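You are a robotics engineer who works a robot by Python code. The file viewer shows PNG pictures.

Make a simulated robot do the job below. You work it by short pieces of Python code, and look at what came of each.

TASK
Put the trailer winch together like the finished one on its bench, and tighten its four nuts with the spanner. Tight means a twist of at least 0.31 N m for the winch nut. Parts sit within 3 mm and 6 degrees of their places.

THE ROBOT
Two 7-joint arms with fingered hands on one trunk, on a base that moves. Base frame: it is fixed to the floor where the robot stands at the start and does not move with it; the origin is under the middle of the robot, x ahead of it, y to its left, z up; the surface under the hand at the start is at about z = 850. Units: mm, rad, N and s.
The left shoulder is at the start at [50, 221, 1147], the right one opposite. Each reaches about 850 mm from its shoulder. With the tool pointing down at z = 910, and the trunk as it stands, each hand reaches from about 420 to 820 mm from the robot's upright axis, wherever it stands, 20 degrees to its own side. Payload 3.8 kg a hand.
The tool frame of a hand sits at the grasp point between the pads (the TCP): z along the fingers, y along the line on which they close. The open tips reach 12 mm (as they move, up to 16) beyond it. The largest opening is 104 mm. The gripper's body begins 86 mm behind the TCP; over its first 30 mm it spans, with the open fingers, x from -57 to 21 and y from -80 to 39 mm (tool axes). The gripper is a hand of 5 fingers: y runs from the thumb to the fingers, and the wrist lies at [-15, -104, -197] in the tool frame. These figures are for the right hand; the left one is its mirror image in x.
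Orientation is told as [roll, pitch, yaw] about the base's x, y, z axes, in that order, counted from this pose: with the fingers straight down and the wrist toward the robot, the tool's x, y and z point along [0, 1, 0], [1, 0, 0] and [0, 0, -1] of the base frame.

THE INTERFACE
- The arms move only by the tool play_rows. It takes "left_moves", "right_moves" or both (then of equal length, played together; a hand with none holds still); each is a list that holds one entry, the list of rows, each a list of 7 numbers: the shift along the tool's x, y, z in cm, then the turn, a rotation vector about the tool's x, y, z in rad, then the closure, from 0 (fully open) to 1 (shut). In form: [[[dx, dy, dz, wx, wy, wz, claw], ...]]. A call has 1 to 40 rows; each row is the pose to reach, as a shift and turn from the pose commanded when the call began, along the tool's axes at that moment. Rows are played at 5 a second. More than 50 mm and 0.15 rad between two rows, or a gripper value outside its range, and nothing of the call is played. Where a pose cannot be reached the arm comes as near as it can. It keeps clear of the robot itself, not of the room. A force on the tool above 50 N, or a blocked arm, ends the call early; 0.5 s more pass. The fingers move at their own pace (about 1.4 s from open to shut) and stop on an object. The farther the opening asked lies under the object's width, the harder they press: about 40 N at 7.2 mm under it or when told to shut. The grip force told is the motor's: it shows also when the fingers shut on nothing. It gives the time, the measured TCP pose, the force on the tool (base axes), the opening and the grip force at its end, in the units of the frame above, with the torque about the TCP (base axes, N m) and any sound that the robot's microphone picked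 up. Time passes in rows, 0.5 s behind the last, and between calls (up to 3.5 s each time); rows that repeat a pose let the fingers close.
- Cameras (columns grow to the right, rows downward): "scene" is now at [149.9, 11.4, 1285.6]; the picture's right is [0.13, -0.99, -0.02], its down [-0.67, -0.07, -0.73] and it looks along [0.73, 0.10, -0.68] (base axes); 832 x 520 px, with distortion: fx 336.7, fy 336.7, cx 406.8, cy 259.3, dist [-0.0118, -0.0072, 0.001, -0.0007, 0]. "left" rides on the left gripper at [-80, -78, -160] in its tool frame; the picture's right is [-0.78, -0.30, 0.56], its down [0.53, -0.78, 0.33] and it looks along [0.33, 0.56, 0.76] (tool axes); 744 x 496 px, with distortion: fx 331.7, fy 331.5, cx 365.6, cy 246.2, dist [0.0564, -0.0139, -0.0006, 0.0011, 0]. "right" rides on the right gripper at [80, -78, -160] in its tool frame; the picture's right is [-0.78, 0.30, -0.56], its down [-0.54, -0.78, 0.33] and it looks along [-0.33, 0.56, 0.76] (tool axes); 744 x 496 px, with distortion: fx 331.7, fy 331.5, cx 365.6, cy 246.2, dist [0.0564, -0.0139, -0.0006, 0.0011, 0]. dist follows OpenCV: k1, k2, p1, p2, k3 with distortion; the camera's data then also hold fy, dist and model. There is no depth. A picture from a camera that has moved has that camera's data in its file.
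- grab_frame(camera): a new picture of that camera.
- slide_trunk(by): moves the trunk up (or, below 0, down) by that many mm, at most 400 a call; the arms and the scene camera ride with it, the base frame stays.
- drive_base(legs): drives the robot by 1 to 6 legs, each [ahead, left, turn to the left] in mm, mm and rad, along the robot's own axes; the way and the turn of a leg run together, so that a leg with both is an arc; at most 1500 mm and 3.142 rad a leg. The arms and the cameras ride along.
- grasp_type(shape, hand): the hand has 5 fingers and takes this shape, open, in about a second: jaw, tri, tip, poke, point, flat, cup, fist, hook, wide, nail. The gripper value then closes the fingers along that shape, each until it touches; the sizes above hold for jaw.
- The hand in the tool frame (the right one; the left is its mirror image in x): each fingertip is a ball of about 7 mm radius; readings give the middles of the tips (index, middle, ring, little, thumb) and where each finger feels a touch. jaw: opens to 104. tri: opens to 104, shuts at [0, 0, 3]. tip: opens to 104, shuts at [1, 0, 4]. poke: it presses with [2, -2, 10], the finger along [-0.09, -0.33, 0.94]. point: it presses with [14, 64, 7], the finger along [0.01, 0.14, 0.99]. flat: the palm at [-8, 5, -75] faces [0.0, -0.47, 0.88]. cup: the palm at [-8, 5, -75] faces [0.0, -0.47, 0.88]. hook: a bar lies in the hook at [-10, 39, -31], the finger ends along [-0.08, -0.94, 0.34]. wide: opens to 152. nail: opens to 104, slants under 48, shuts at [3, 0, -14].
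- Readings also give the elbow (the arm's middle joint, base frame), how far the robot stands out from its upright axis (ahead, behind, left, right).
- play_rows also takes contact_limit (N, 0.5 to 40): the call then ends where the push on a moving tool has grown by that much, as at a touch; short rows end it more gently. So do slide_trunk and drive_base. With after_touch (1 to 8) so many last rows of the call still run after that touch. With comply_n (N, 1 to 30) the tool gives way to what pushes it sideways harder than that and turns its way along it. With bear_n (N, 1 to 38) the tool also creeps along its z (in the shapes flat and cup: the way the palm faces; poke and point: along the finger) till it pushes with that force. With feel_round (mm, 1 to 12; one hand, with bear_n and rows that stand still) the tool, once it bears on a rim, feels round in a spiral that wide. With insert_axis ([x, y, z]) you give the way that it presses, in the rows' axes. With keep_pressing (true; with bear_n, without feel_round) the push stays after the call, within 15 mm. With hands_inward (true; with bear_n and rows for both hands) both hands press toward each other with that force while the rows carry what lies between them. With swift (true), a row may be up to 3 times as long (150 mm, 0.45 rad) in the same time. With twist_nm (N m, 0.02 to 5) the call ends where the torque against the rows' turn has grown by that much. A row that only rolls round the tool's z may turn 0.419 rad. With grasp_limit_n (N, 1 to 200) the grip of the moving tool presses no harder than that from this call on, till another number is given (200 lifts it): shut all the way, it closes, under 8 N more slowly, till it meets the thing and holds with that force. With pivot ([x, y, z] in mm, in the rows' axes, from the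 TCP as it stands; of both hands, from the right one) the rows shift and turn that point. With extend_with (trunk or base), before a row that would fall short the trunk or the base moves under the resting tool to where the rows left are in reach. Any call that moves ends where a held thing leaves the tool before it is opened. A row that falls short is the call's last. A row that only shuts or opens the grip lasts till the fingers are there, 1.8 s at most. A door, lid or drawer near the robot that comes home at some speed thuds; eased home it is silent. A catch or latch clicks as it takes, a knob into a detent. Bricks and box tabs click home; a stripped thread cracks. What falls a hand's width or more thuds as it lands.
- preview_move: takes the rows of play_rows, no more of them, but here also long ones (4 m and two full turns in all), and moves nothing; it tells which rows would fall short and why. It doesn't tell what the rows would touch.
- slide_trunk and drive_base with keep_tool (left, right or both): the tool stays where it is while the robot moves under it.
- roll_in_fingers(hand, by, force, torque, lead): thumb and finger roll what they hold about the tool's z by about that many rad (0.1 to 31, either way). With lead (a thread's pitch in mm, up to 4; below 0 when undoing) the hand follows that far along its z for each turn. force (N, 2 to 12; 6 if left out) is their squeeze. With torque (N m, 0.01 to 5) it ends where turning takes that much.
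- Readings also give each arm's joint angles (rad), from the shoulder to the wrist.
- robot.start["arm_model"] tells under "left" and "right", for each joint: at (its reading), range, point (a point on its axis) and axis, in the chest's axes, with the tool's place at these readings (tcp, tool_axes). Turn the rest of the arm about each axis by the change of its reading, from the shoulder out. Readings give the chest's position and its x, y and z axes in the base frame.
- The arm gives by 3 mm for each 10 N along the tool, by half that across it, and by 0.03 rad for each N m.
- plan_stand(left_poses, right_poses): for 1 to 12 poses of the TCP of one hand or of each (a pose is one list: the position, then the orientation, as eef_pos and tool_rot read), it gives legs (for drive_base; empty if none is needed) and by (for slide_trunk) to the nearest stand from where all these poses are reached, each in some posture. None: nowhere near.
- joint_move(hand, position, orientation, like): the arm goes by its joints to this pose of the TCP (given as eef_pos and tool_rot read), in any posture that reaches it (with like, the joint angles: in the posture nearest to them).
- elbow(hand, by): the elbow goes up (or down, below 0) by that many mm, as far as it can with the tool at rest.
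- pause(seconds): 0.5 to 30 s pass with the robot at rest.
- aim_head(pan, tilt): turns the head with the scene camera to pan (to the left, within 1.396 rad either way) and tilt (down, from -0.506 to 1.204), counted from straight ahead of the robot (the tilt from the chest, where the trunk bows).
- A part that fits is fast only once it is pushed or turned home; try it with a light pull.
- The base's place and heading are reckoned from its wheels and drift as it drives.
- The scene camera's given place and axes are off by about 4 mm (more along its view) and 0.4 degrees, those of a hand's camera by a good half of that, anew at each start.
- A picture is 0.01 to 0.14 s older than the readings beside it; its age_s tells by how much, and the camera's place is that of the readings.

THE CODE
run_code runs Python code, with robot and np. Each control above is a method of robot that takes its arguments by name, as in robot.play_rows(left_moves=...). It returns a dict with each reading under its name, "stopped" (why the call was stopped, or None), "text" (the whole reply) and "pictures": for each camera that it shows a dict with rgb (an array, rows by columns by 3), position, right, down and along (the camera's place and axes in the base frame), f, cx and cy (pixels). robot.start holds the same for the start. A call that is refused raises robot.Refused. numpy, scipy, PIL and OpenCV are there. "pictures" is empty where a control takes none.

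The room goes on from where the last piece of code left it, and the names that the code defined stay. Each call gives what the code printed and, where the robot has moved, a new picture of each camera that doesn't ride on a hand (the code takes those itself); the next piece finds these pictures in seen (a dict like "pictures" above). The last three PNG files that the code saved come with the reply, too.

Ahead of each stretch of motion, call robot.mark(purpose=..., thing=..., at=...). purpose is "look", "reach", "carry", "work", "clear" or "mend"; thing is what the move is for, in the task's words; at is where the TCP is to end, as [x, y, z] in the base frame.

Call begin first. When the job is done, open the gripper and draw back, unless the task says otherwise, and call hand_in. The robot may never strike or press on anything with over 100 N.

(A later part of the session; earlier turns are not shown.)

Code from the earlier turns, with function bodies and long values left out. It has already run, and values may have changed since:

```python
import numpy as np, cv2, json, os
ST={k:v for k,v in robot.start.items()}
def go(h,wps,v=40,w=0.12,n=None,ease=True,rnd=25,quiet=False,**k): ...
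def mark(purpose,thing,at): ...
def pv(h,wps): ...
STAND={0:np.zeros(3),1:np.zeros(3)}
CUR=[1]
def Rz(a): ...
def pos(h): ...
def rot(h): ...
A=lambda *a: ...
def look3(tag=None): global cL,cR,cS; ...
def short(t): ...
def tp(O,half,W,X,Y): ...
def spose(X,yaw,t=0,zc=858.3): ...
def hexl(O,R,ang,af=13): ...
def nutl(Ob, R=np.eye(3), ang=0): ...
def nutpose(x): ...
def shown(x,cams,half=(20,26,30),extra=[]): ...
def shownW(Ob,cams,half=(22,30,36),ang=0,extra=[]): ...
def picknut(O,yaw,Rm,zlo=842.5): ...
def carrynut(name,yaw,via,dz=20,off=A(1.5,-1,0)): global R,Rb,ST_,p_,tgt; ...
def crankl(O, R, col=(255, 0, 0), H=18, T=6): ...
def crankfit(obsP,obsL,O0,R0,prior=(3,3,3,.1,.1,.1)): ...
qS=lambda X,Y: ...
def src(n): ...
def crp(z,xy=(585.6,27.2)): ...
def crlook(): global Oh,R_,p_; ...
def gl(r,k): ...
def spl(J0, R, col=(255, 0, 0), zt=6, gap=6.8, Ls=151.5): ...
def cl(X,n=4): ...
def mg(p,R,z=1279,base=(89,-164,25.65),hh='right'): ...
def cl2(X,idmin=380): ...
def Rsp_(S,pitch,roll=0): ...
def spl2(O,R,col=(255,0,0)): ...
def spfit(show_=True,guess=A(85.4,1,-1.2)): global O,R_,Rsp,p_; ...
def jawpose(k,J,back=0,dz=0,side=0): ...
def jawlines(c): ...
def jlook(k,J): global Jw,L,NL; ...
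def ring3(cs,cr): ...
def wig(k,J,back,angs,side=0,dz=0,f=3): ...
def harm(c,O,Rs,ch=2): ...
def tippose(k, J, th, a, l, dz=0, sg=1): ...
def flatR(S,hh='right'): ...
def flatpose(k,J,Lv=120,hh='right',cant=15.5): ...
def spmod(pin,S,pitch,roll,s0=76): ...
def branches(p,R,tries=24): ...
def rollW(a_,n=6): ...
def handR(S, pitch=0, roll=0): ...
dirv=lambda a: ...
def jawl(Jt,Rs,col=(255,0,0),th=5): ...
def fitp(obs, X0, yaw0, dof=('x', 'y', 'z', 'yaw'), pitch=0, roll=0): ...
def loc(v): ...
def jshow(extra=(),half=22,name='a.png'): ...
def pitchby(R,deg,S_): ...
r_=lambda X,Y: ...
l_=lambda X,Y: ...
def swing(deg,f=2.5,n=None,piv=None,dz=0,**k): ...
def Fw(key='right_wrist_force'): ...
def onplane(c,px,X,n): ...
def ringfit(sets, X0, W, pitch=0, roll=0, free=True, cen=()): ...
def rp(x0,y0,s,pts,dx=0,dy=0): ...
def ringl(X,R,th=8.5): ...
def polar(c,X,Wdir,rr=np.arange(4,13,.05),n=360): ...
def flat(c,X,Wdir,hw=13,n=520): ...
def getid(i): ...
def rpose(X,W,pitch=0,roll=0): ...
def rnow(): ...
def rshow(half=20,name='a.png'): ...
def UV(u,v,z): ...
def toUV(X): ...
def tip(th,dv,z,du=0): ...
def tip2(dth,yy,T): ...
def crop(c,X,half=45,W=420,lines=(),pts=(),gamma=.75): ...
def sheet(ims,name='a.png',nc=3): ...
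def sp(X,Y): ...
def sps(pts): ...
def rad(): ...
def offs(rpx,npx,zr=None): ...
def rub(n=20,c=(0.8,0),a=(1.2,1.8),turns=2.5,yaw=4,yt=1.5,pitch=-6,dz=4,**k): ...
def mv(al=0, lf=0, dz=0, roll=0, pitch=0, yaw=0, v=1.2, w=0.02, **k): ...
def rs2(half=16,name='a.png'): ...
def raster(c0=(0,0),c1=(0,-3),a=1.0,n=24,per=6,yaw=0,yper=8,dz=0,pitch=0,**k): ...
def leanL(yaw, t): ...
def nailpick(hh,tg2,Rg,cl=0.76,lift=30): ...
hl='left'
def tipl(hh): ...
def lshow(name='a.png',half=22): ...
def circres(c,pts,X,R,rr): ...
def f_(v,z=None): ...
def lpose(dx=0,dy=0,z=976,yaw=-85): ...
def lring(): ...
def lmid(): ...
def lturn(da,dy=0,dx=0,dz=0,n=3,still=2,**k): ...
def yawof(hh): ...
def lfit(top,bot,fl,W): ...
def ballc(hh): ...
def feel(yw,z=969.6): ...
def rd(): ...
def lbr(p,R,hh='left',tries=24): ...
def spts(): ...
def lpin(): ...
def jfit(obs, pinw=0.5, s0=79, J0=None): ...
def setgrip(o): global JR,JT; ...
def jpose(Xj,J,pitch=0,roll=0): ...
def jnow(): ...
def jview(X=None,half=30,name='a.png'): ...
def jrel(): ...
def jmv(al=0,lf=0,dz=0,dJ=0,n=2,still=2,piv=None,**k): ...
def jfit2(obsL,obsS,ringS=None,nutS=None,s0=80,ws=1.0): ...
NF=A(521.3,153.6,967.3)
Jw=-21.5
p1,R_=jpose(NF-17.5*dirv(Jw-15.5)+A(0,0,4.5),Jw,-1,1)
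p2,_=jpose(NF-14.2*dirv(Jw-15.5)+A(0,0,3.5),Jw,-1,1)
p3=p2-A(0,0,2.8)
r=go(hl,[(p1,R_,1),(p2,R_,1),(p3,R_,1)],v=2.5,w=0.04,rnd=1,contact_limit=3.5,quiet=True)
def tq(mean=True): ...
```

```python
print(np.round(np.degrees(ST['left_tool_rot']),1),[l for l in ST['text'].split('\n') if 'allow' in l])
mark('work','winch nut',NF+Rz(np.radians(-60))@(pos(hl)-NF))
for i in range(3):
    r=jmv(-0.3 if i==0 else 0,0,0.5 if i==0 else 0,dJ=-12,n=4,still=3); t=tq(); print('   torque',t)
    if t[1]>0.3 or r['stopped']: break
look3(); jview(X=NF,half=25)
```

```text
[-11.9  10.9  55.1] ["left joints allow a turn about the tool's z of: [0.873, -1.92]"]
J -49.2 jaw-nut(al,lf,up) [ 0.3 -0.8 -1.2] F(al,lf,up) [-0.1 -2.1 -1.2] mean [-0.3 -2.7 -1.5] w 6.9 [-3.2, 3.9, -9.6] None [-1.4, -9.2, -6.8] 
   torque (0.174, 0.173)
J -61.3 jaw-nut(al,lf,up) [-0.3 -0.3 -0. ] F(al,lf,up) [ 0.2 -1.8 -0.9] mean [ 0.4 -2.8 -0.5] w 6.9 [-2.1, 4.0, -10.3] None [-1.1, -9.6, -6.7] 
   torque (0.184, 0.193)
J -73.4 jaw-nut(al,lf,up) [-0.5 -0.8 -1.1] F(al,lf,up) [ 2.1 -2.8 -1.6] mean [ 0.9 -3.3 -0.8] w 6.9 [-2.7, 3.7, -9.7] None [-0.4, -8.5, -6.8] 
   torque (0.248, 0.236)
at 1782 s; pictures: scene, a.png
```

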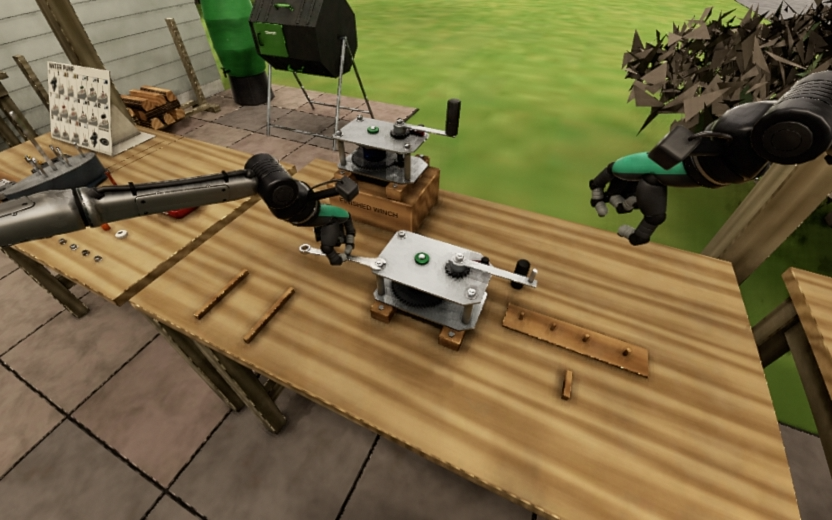

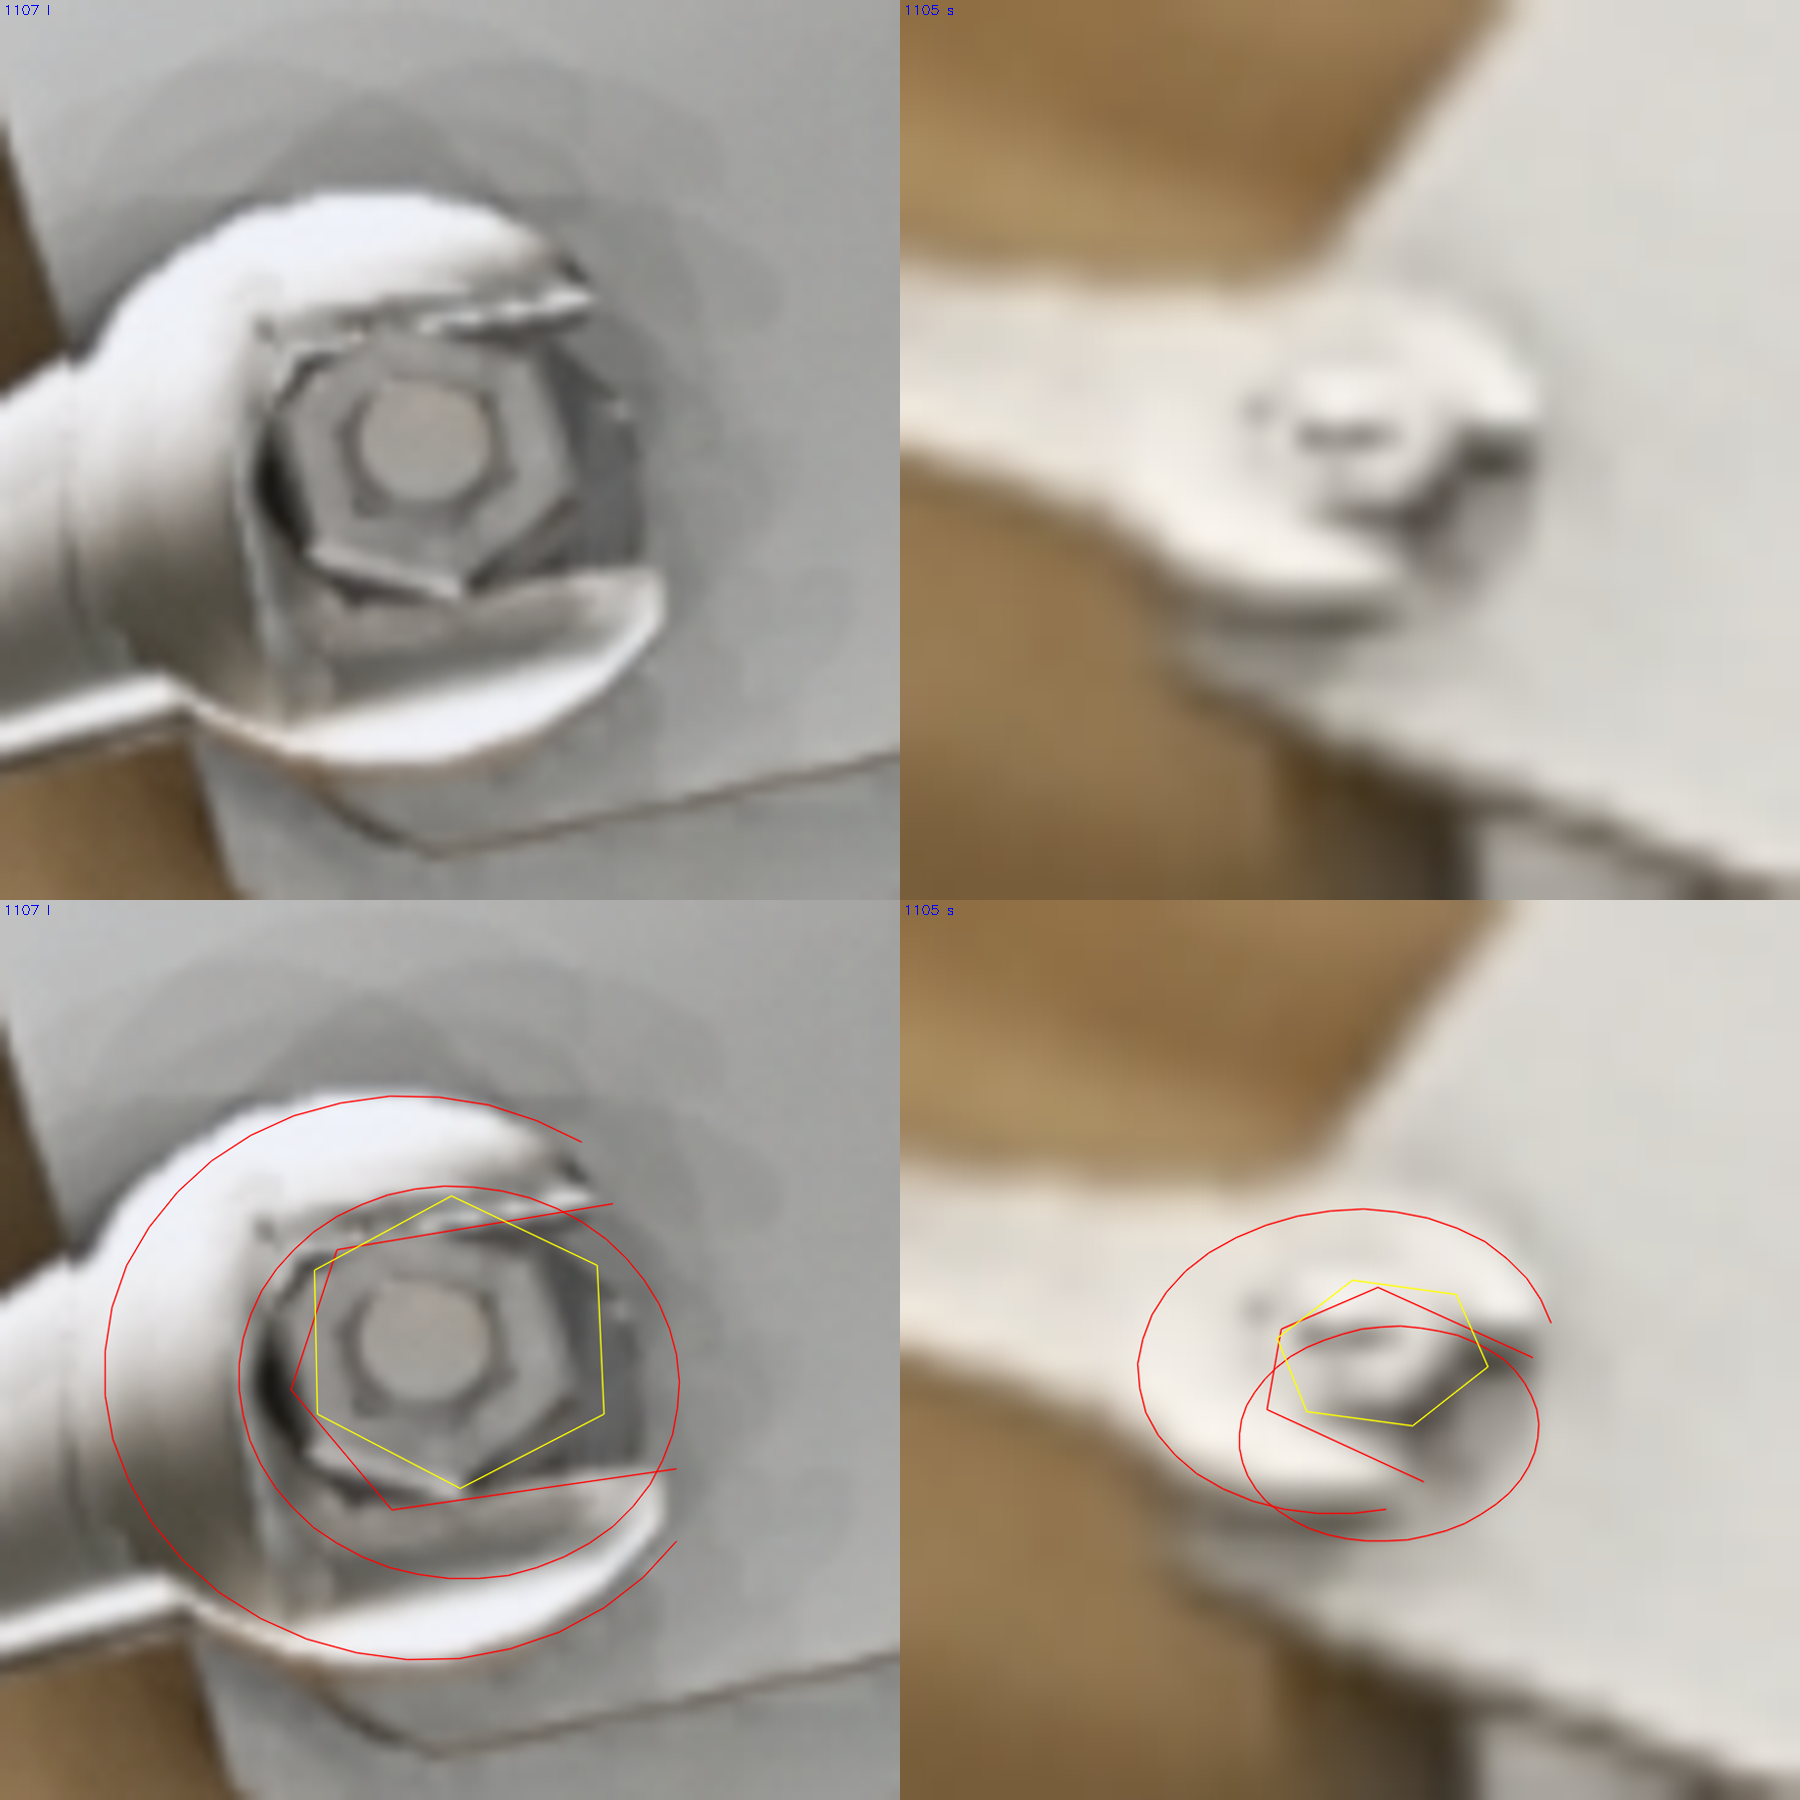

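```python
print(np.round(np.degrees(ST['left_tool_rot']),1),[l for l in ST['text'].split('\n') if 'allow' in l],ST['left_joint angles'])
def arc(dJ,n=6):
    p=pos(hl); R=rot(hl); return [(NF+Rz(np.radians(dJ*(i+1)/n))@(p-NF),Rz(np.radians(dJ*(i+1)/n))@R) for i in range(n)]
print(short(pv(hl,arc(-80,8))))
mark('work','winch nut',arc(-60)[-1][0])
for i in range(3):
    r=jmv(-0.8,0,0.3,dJ=-13,n=4,still=3); t=tq(); print('   torque',t)
    if t[1]>0.36 or r['stopped']: break
look3(); jview(X=NF,half=25)
```

```text
[-11.9  10.7  19.3] ["left joints allow a turn about the tool's z of: [1.571, -2.094]"] [1.48, 0.86, -1.726, 1.58, 1.326, -0.852, 0.771]
left : row 7, 8 (row 7: the arm is stretched; short by 6.0 mm and 0.07 rad; the last pose is in reach with the trunk moved by -100.0 mm)
J -86.8 jaw-nut(al,lf,up) [-0.2 -0.5 -1. ] F(al,lf,up) [ 2.5 -4.1 -1.4] mean [ 1.9 -3.9 -0.9] w 6.9 [-2.3, 4.7, -9.4] None [-0.6, -8.7, -7.7] 
   torque (0.289, 0.286)
J -99.9 jaw-nut(al,lf,up) [-1.8 -1.5  0.7] F(al,lf,up) [ 2.6 -3.5 -1. ] mean [ 2.  -3.8 -1. ] w 6.8 [-2.4, 3.8, -8.7] None [-0.3, -8.9, -6.7] 
   torque (0.287, 0.294)
J -112.3 jaw-nut(al,lf,up) [-3.9 -0.8  0.1] F(al,lf,up) [ 3.6 -3.7 -1.4] mean [ 3.8 -4.4 -1.5] w 6.8 [-0.9, 3.9, -8.7] None [-1.5, -9.2, -6.9] 
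   torque (0.374, 0.37)
at 1787 s; pictures: scene, a.png
```

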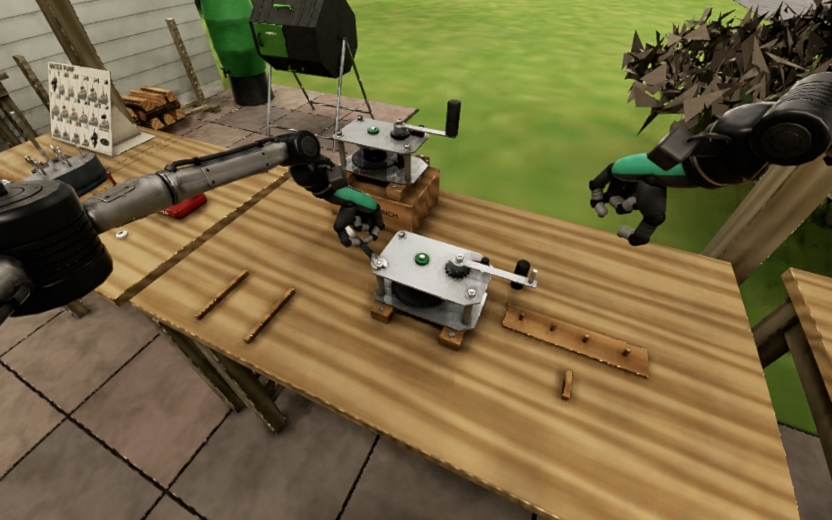

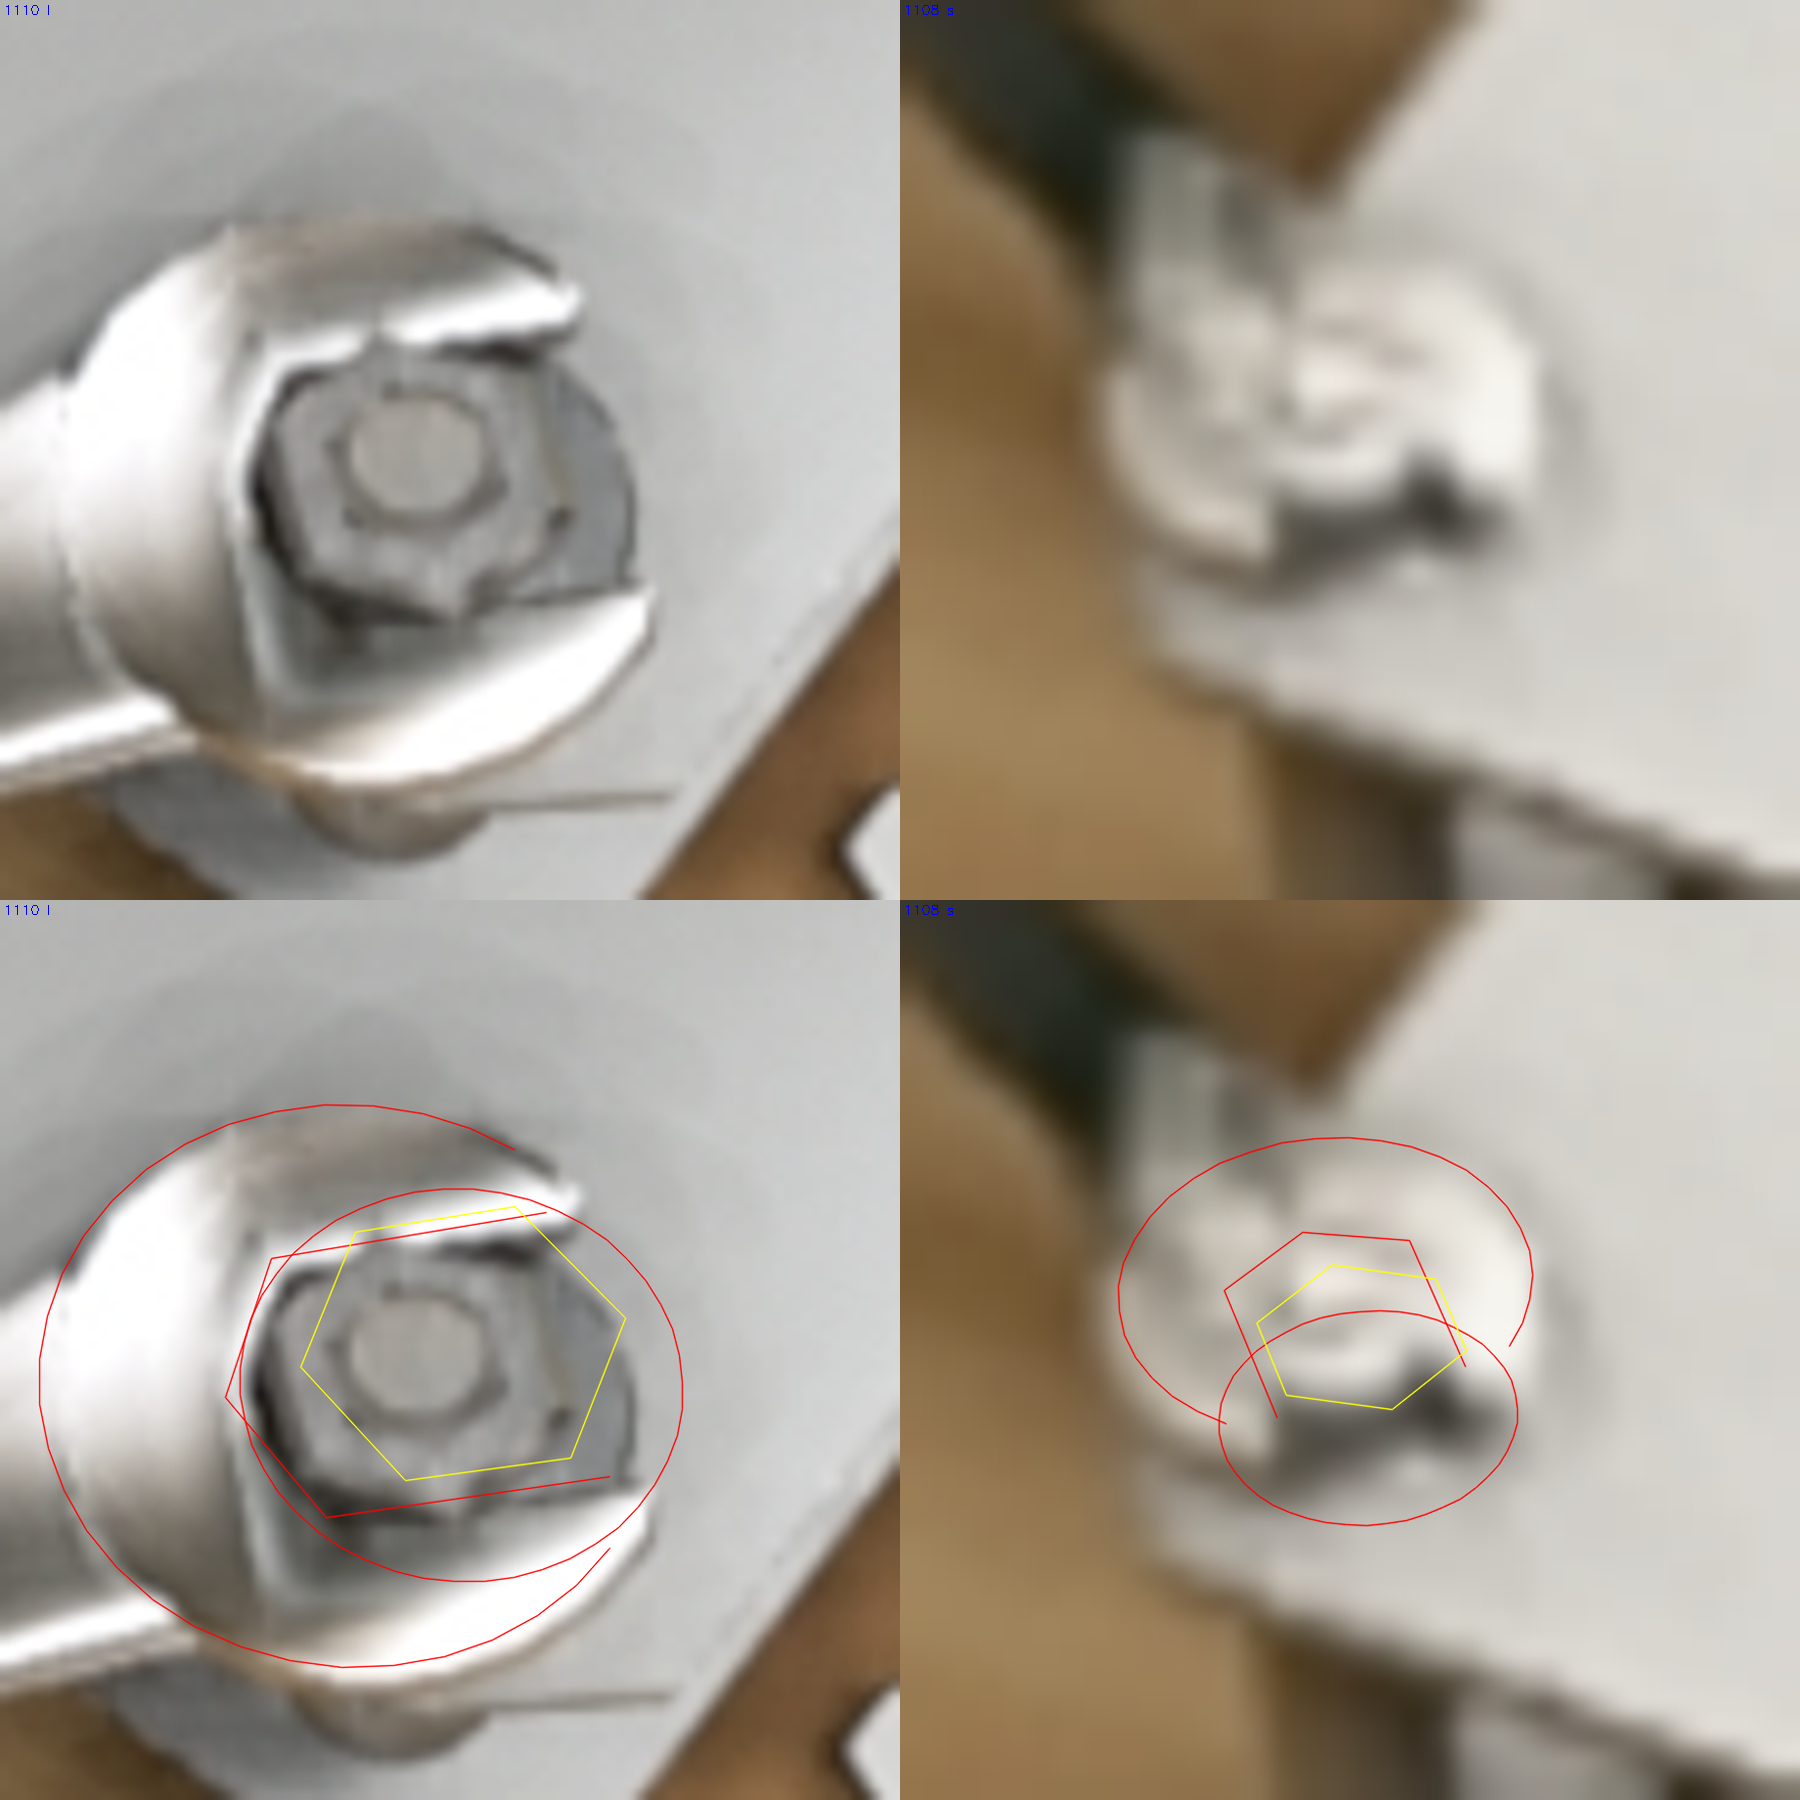

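```python
for i in range(2):
    r=jmv(0.4,0,0,dJ=-9.5,n=3,still=4); t=tq(); print('   torque',t)
    if t[1]>0.43 or r['stopped']: break
look3(); jview(X=NF,half=25)
```

```text
J -121.8 jaw-nut(al,lf,up) [-3.2 -2.3 -0.9] F(al,lf,up) [ 4.2 -5.3 -0.3] mean [ 3.9 -5.2 -0.5] w 6.7 [-0.5, 4.7, -9.0] None [-0.7, -8.9, -7.4] 
   torque (0.38, 0.426)
J -131.6 jaw-nut(al,lf,up) [-2.4 -4.1 -0.8] F(al,lf,up) [ 3.2 -5.  -1. ] mean [ 3.4 -5.7 -0.6] w 6.7 [-0.4, 4.2, -8.4] None [-0.3, -8.6, -7.1] 
   torque (0.483, 0.459)
at 1790 s; pictures: scene, a.png
```

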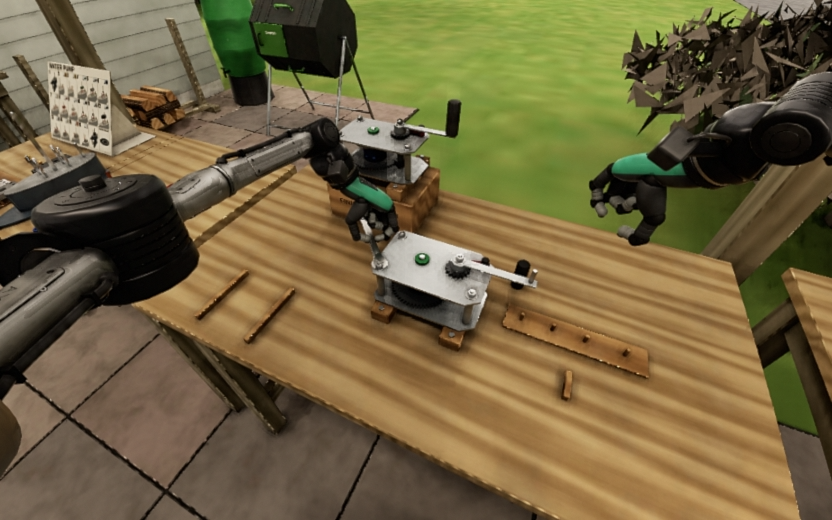

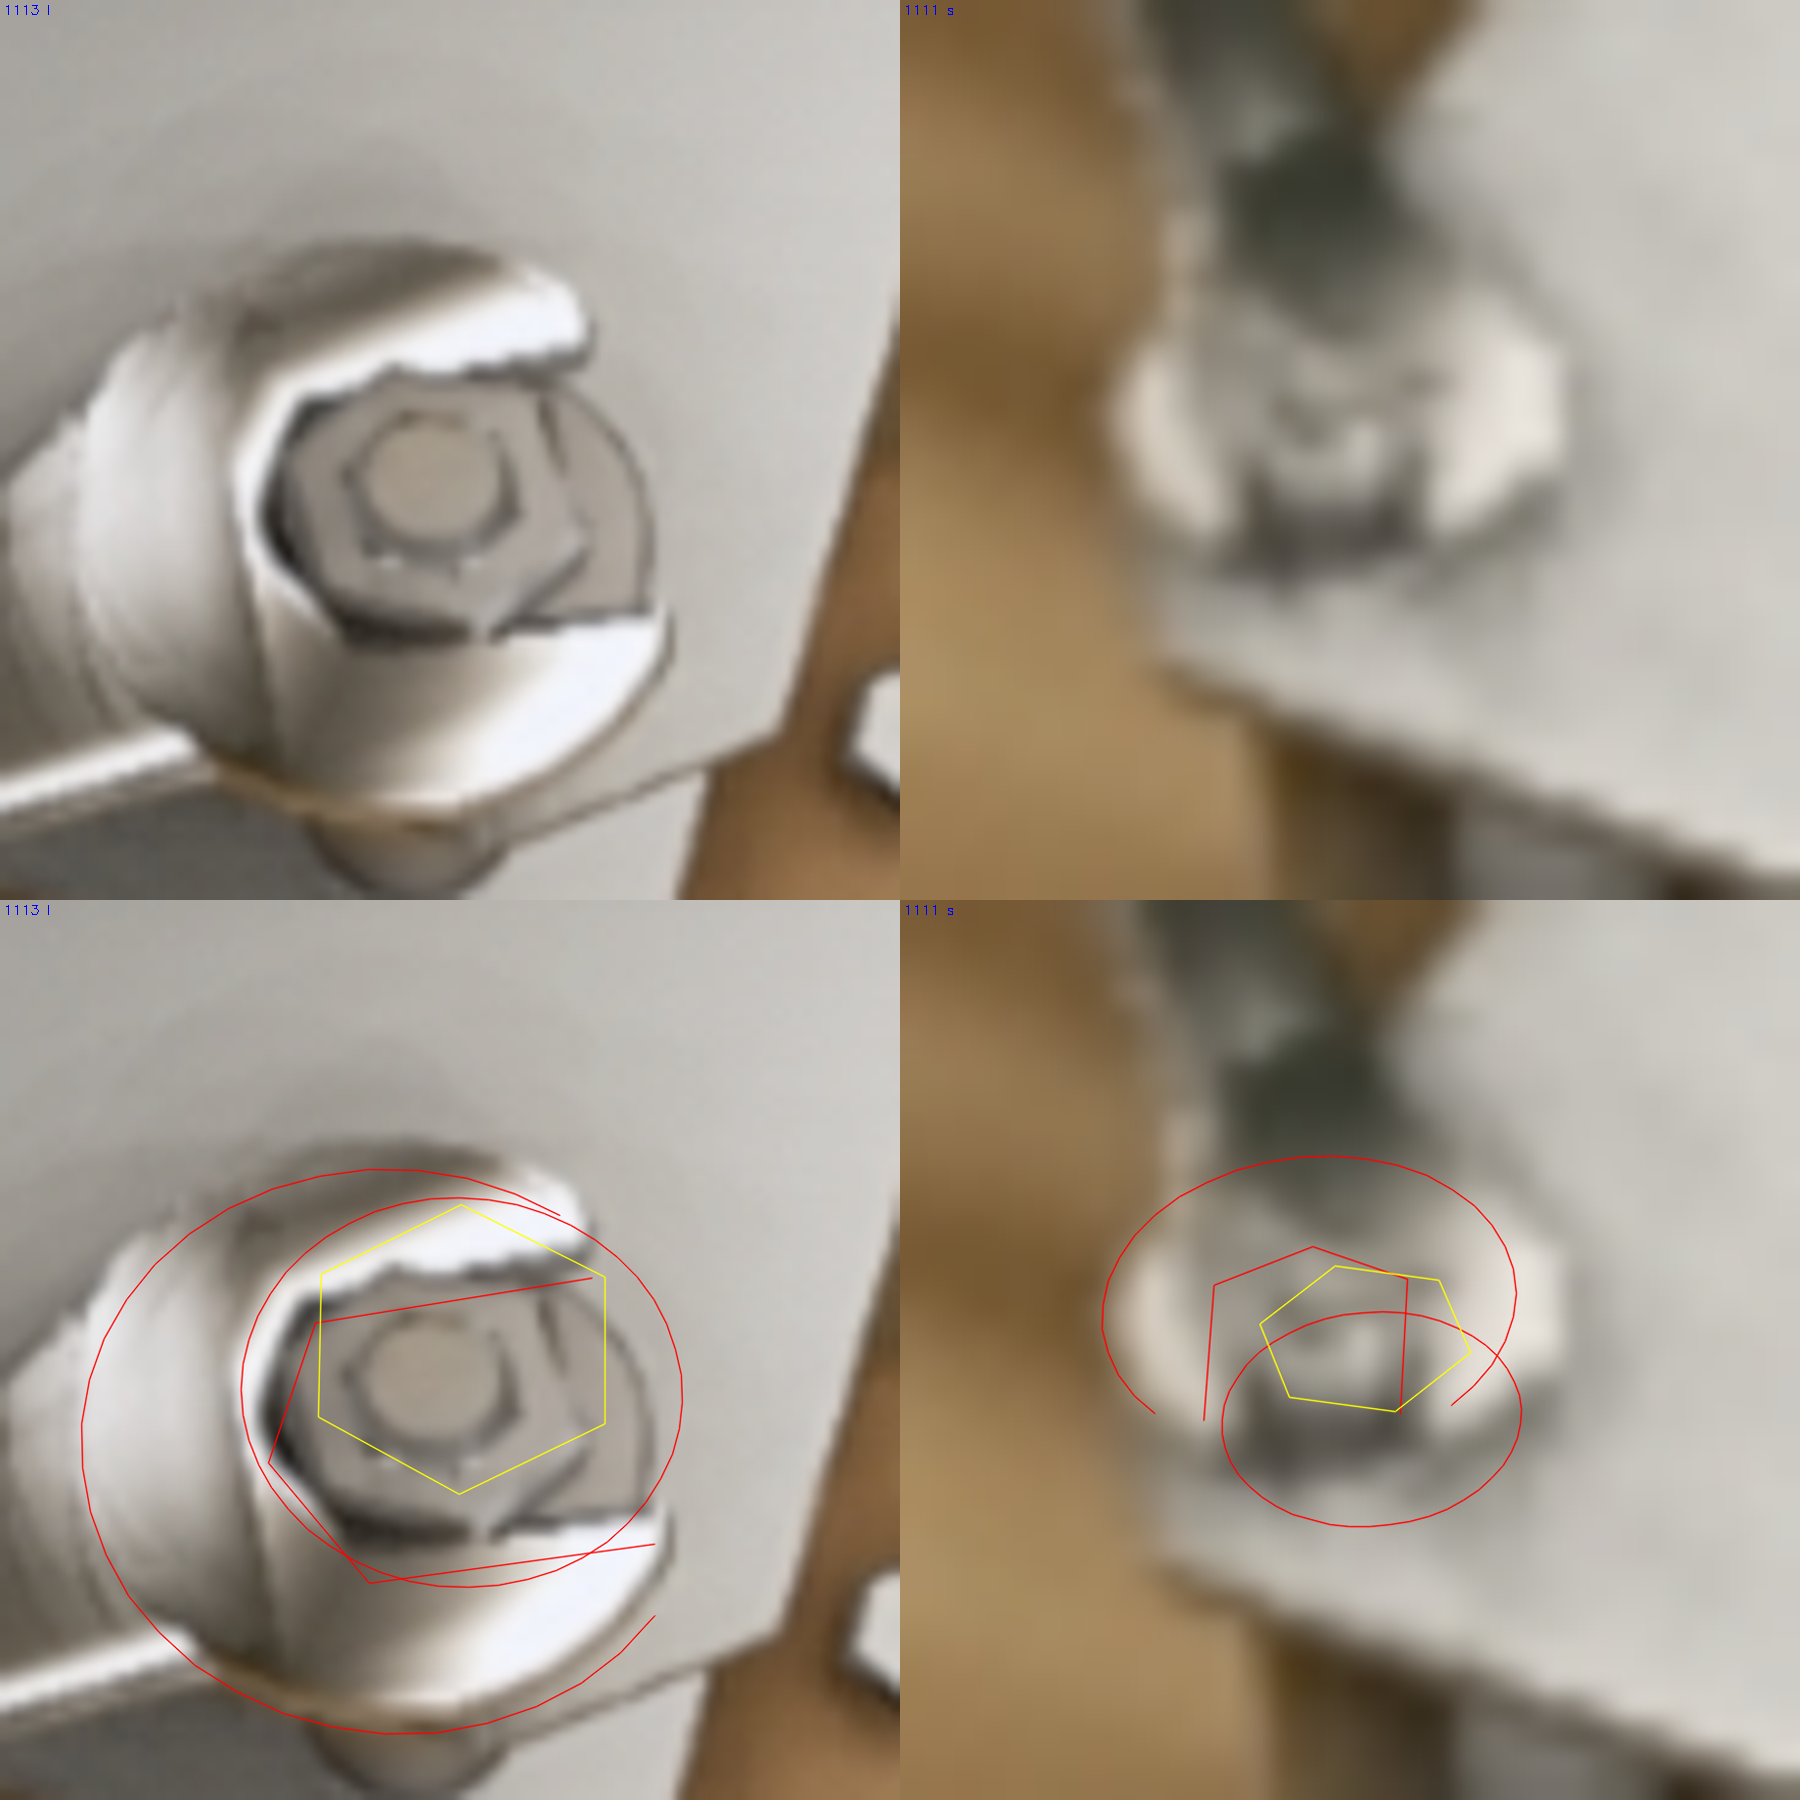

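```python
mark('clear','winch nut',pos(hl)-24*dirv(-147))
r=jmv(1.0,0,0,dJ=3.5,n=2,still=2); print(tq())
r=jmv(-13,0,0.5,n=6,still=0,contact_limit=3)
look3(); jview(X=NF,half=35)
```

```text
J -128.1 jaw-nut(al,lf,up) [-2.8 -0.2 -0.1] F(al,lf,up) [ 0.  -1.9 -0.8] mean [-0.4 -2.5 -0.8] w 6.9 [-1.8, 3.7, -10.1] None [-1.1, -8.3, -8.8] 
(0.198, 0.167)
J -128.3 jaw-nut(al,lf,up) [-1.8 -1.2  1. ] F(al,lf,up) [ 0.3 -1.8 -1. ] mean None w 7.1 [-1.7, 4.3, -9.6] None [-0.7, -8.2, -8.0] stopped in row 3 (left hand): the force on the tool changed by as much
at 1792 s; pictures: scene, a.png
```

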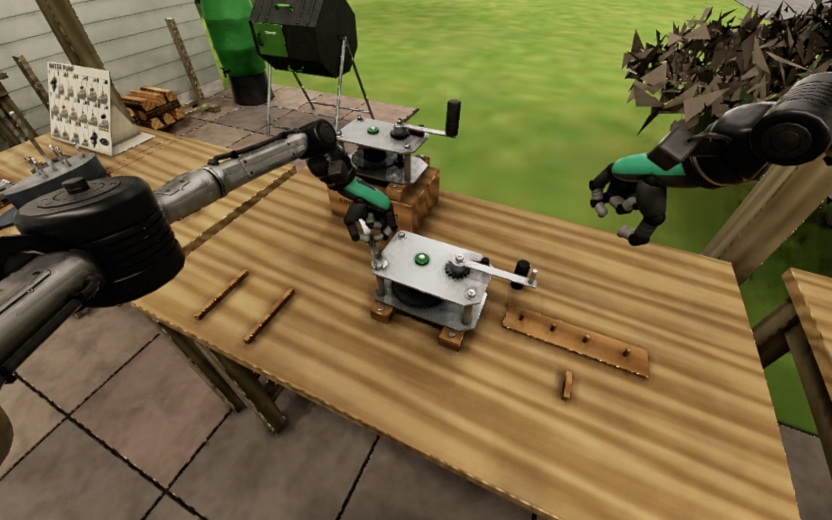

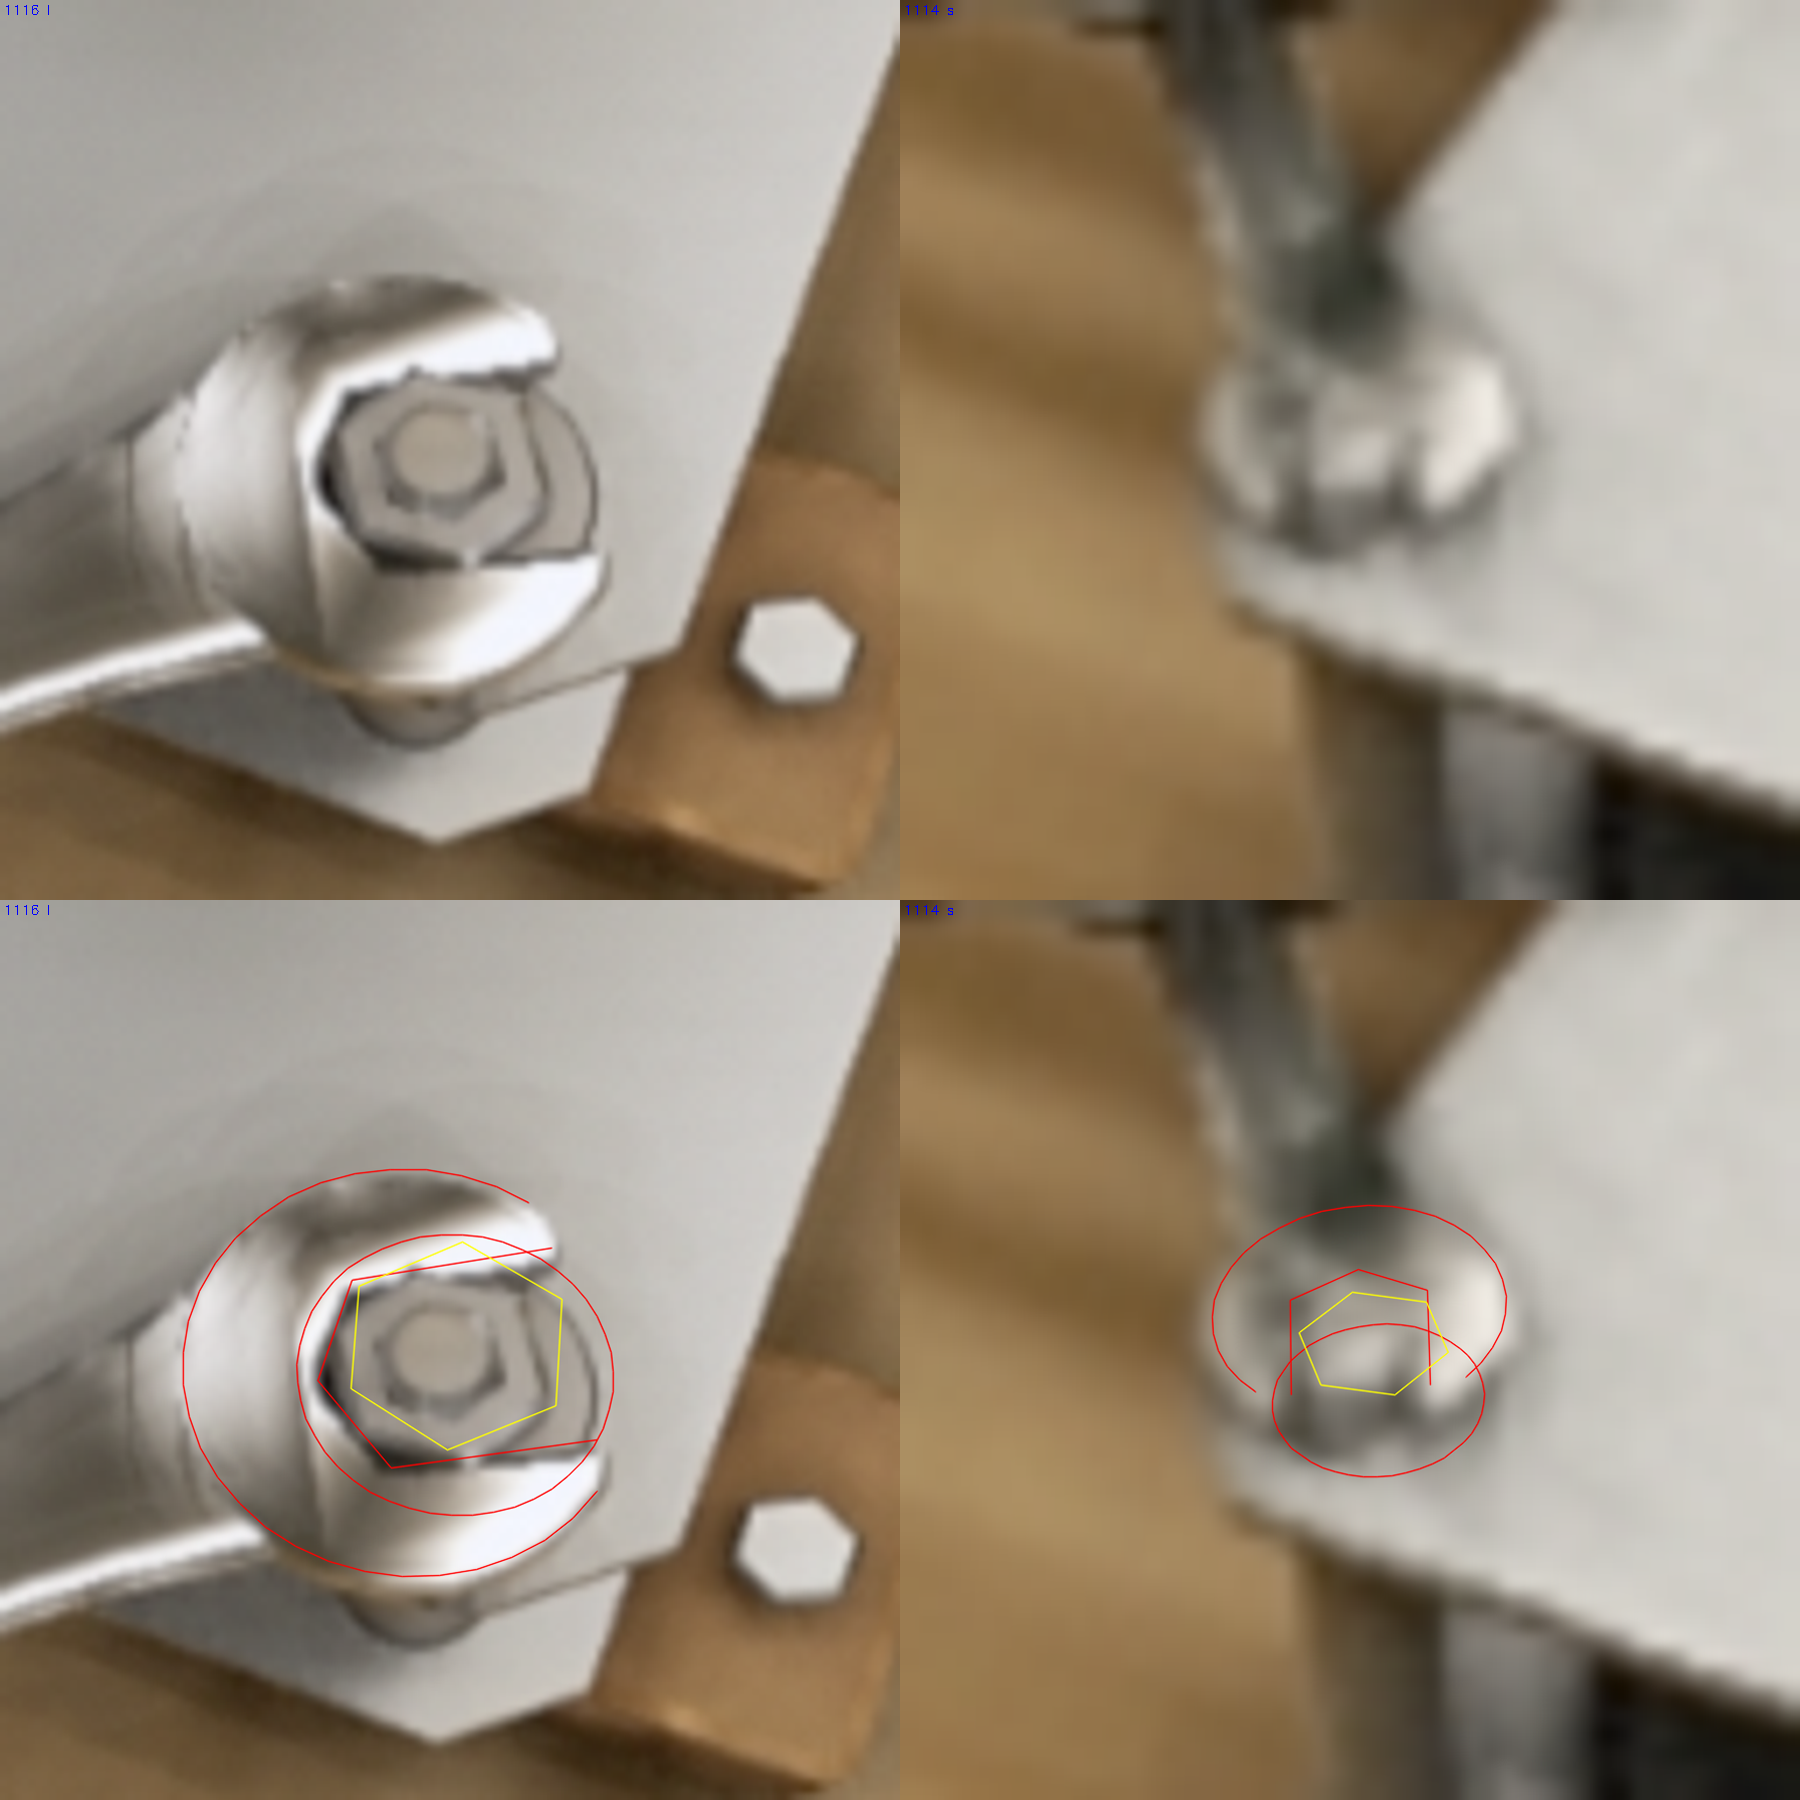

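```python
r=jmv(0,0,-0.5,dJ=3,n=2,still=2); print(tq())
if abs(tq()[1])>0.05: r=jmv(0,0,0,dJ=2*np.sign(tq()[1]),n=2,still=2); print(tq())
r=jmv(-13,0,0.5,n=6,still=0,contact_limit=3)
look3(); jview(X=NF,half=35)
```

```text
J -125.0 jaw-nut(al,lf,up) [-3.  -0.2 -1. ] F(al,lf,up) [-0.7 -0.3 -1.6] mean [ 0.2 -0.2 -0.8] w 7.6 [-1.7, 5.0, -9.8] None [-1.6, -7.8, -8.0] 
(0.017, 0.016)
J -125.0 jaw-nut(al,lf,up) [-15.2   1.4   1.4] F(al,lf,up) [ 0.3 -0.1 -0.3] mean None w 7.6 [-2.3, 4.5, -8.9] None [-0.6, -8.1, -7.5]
at 1795 s; pictures: scene, a.png
```

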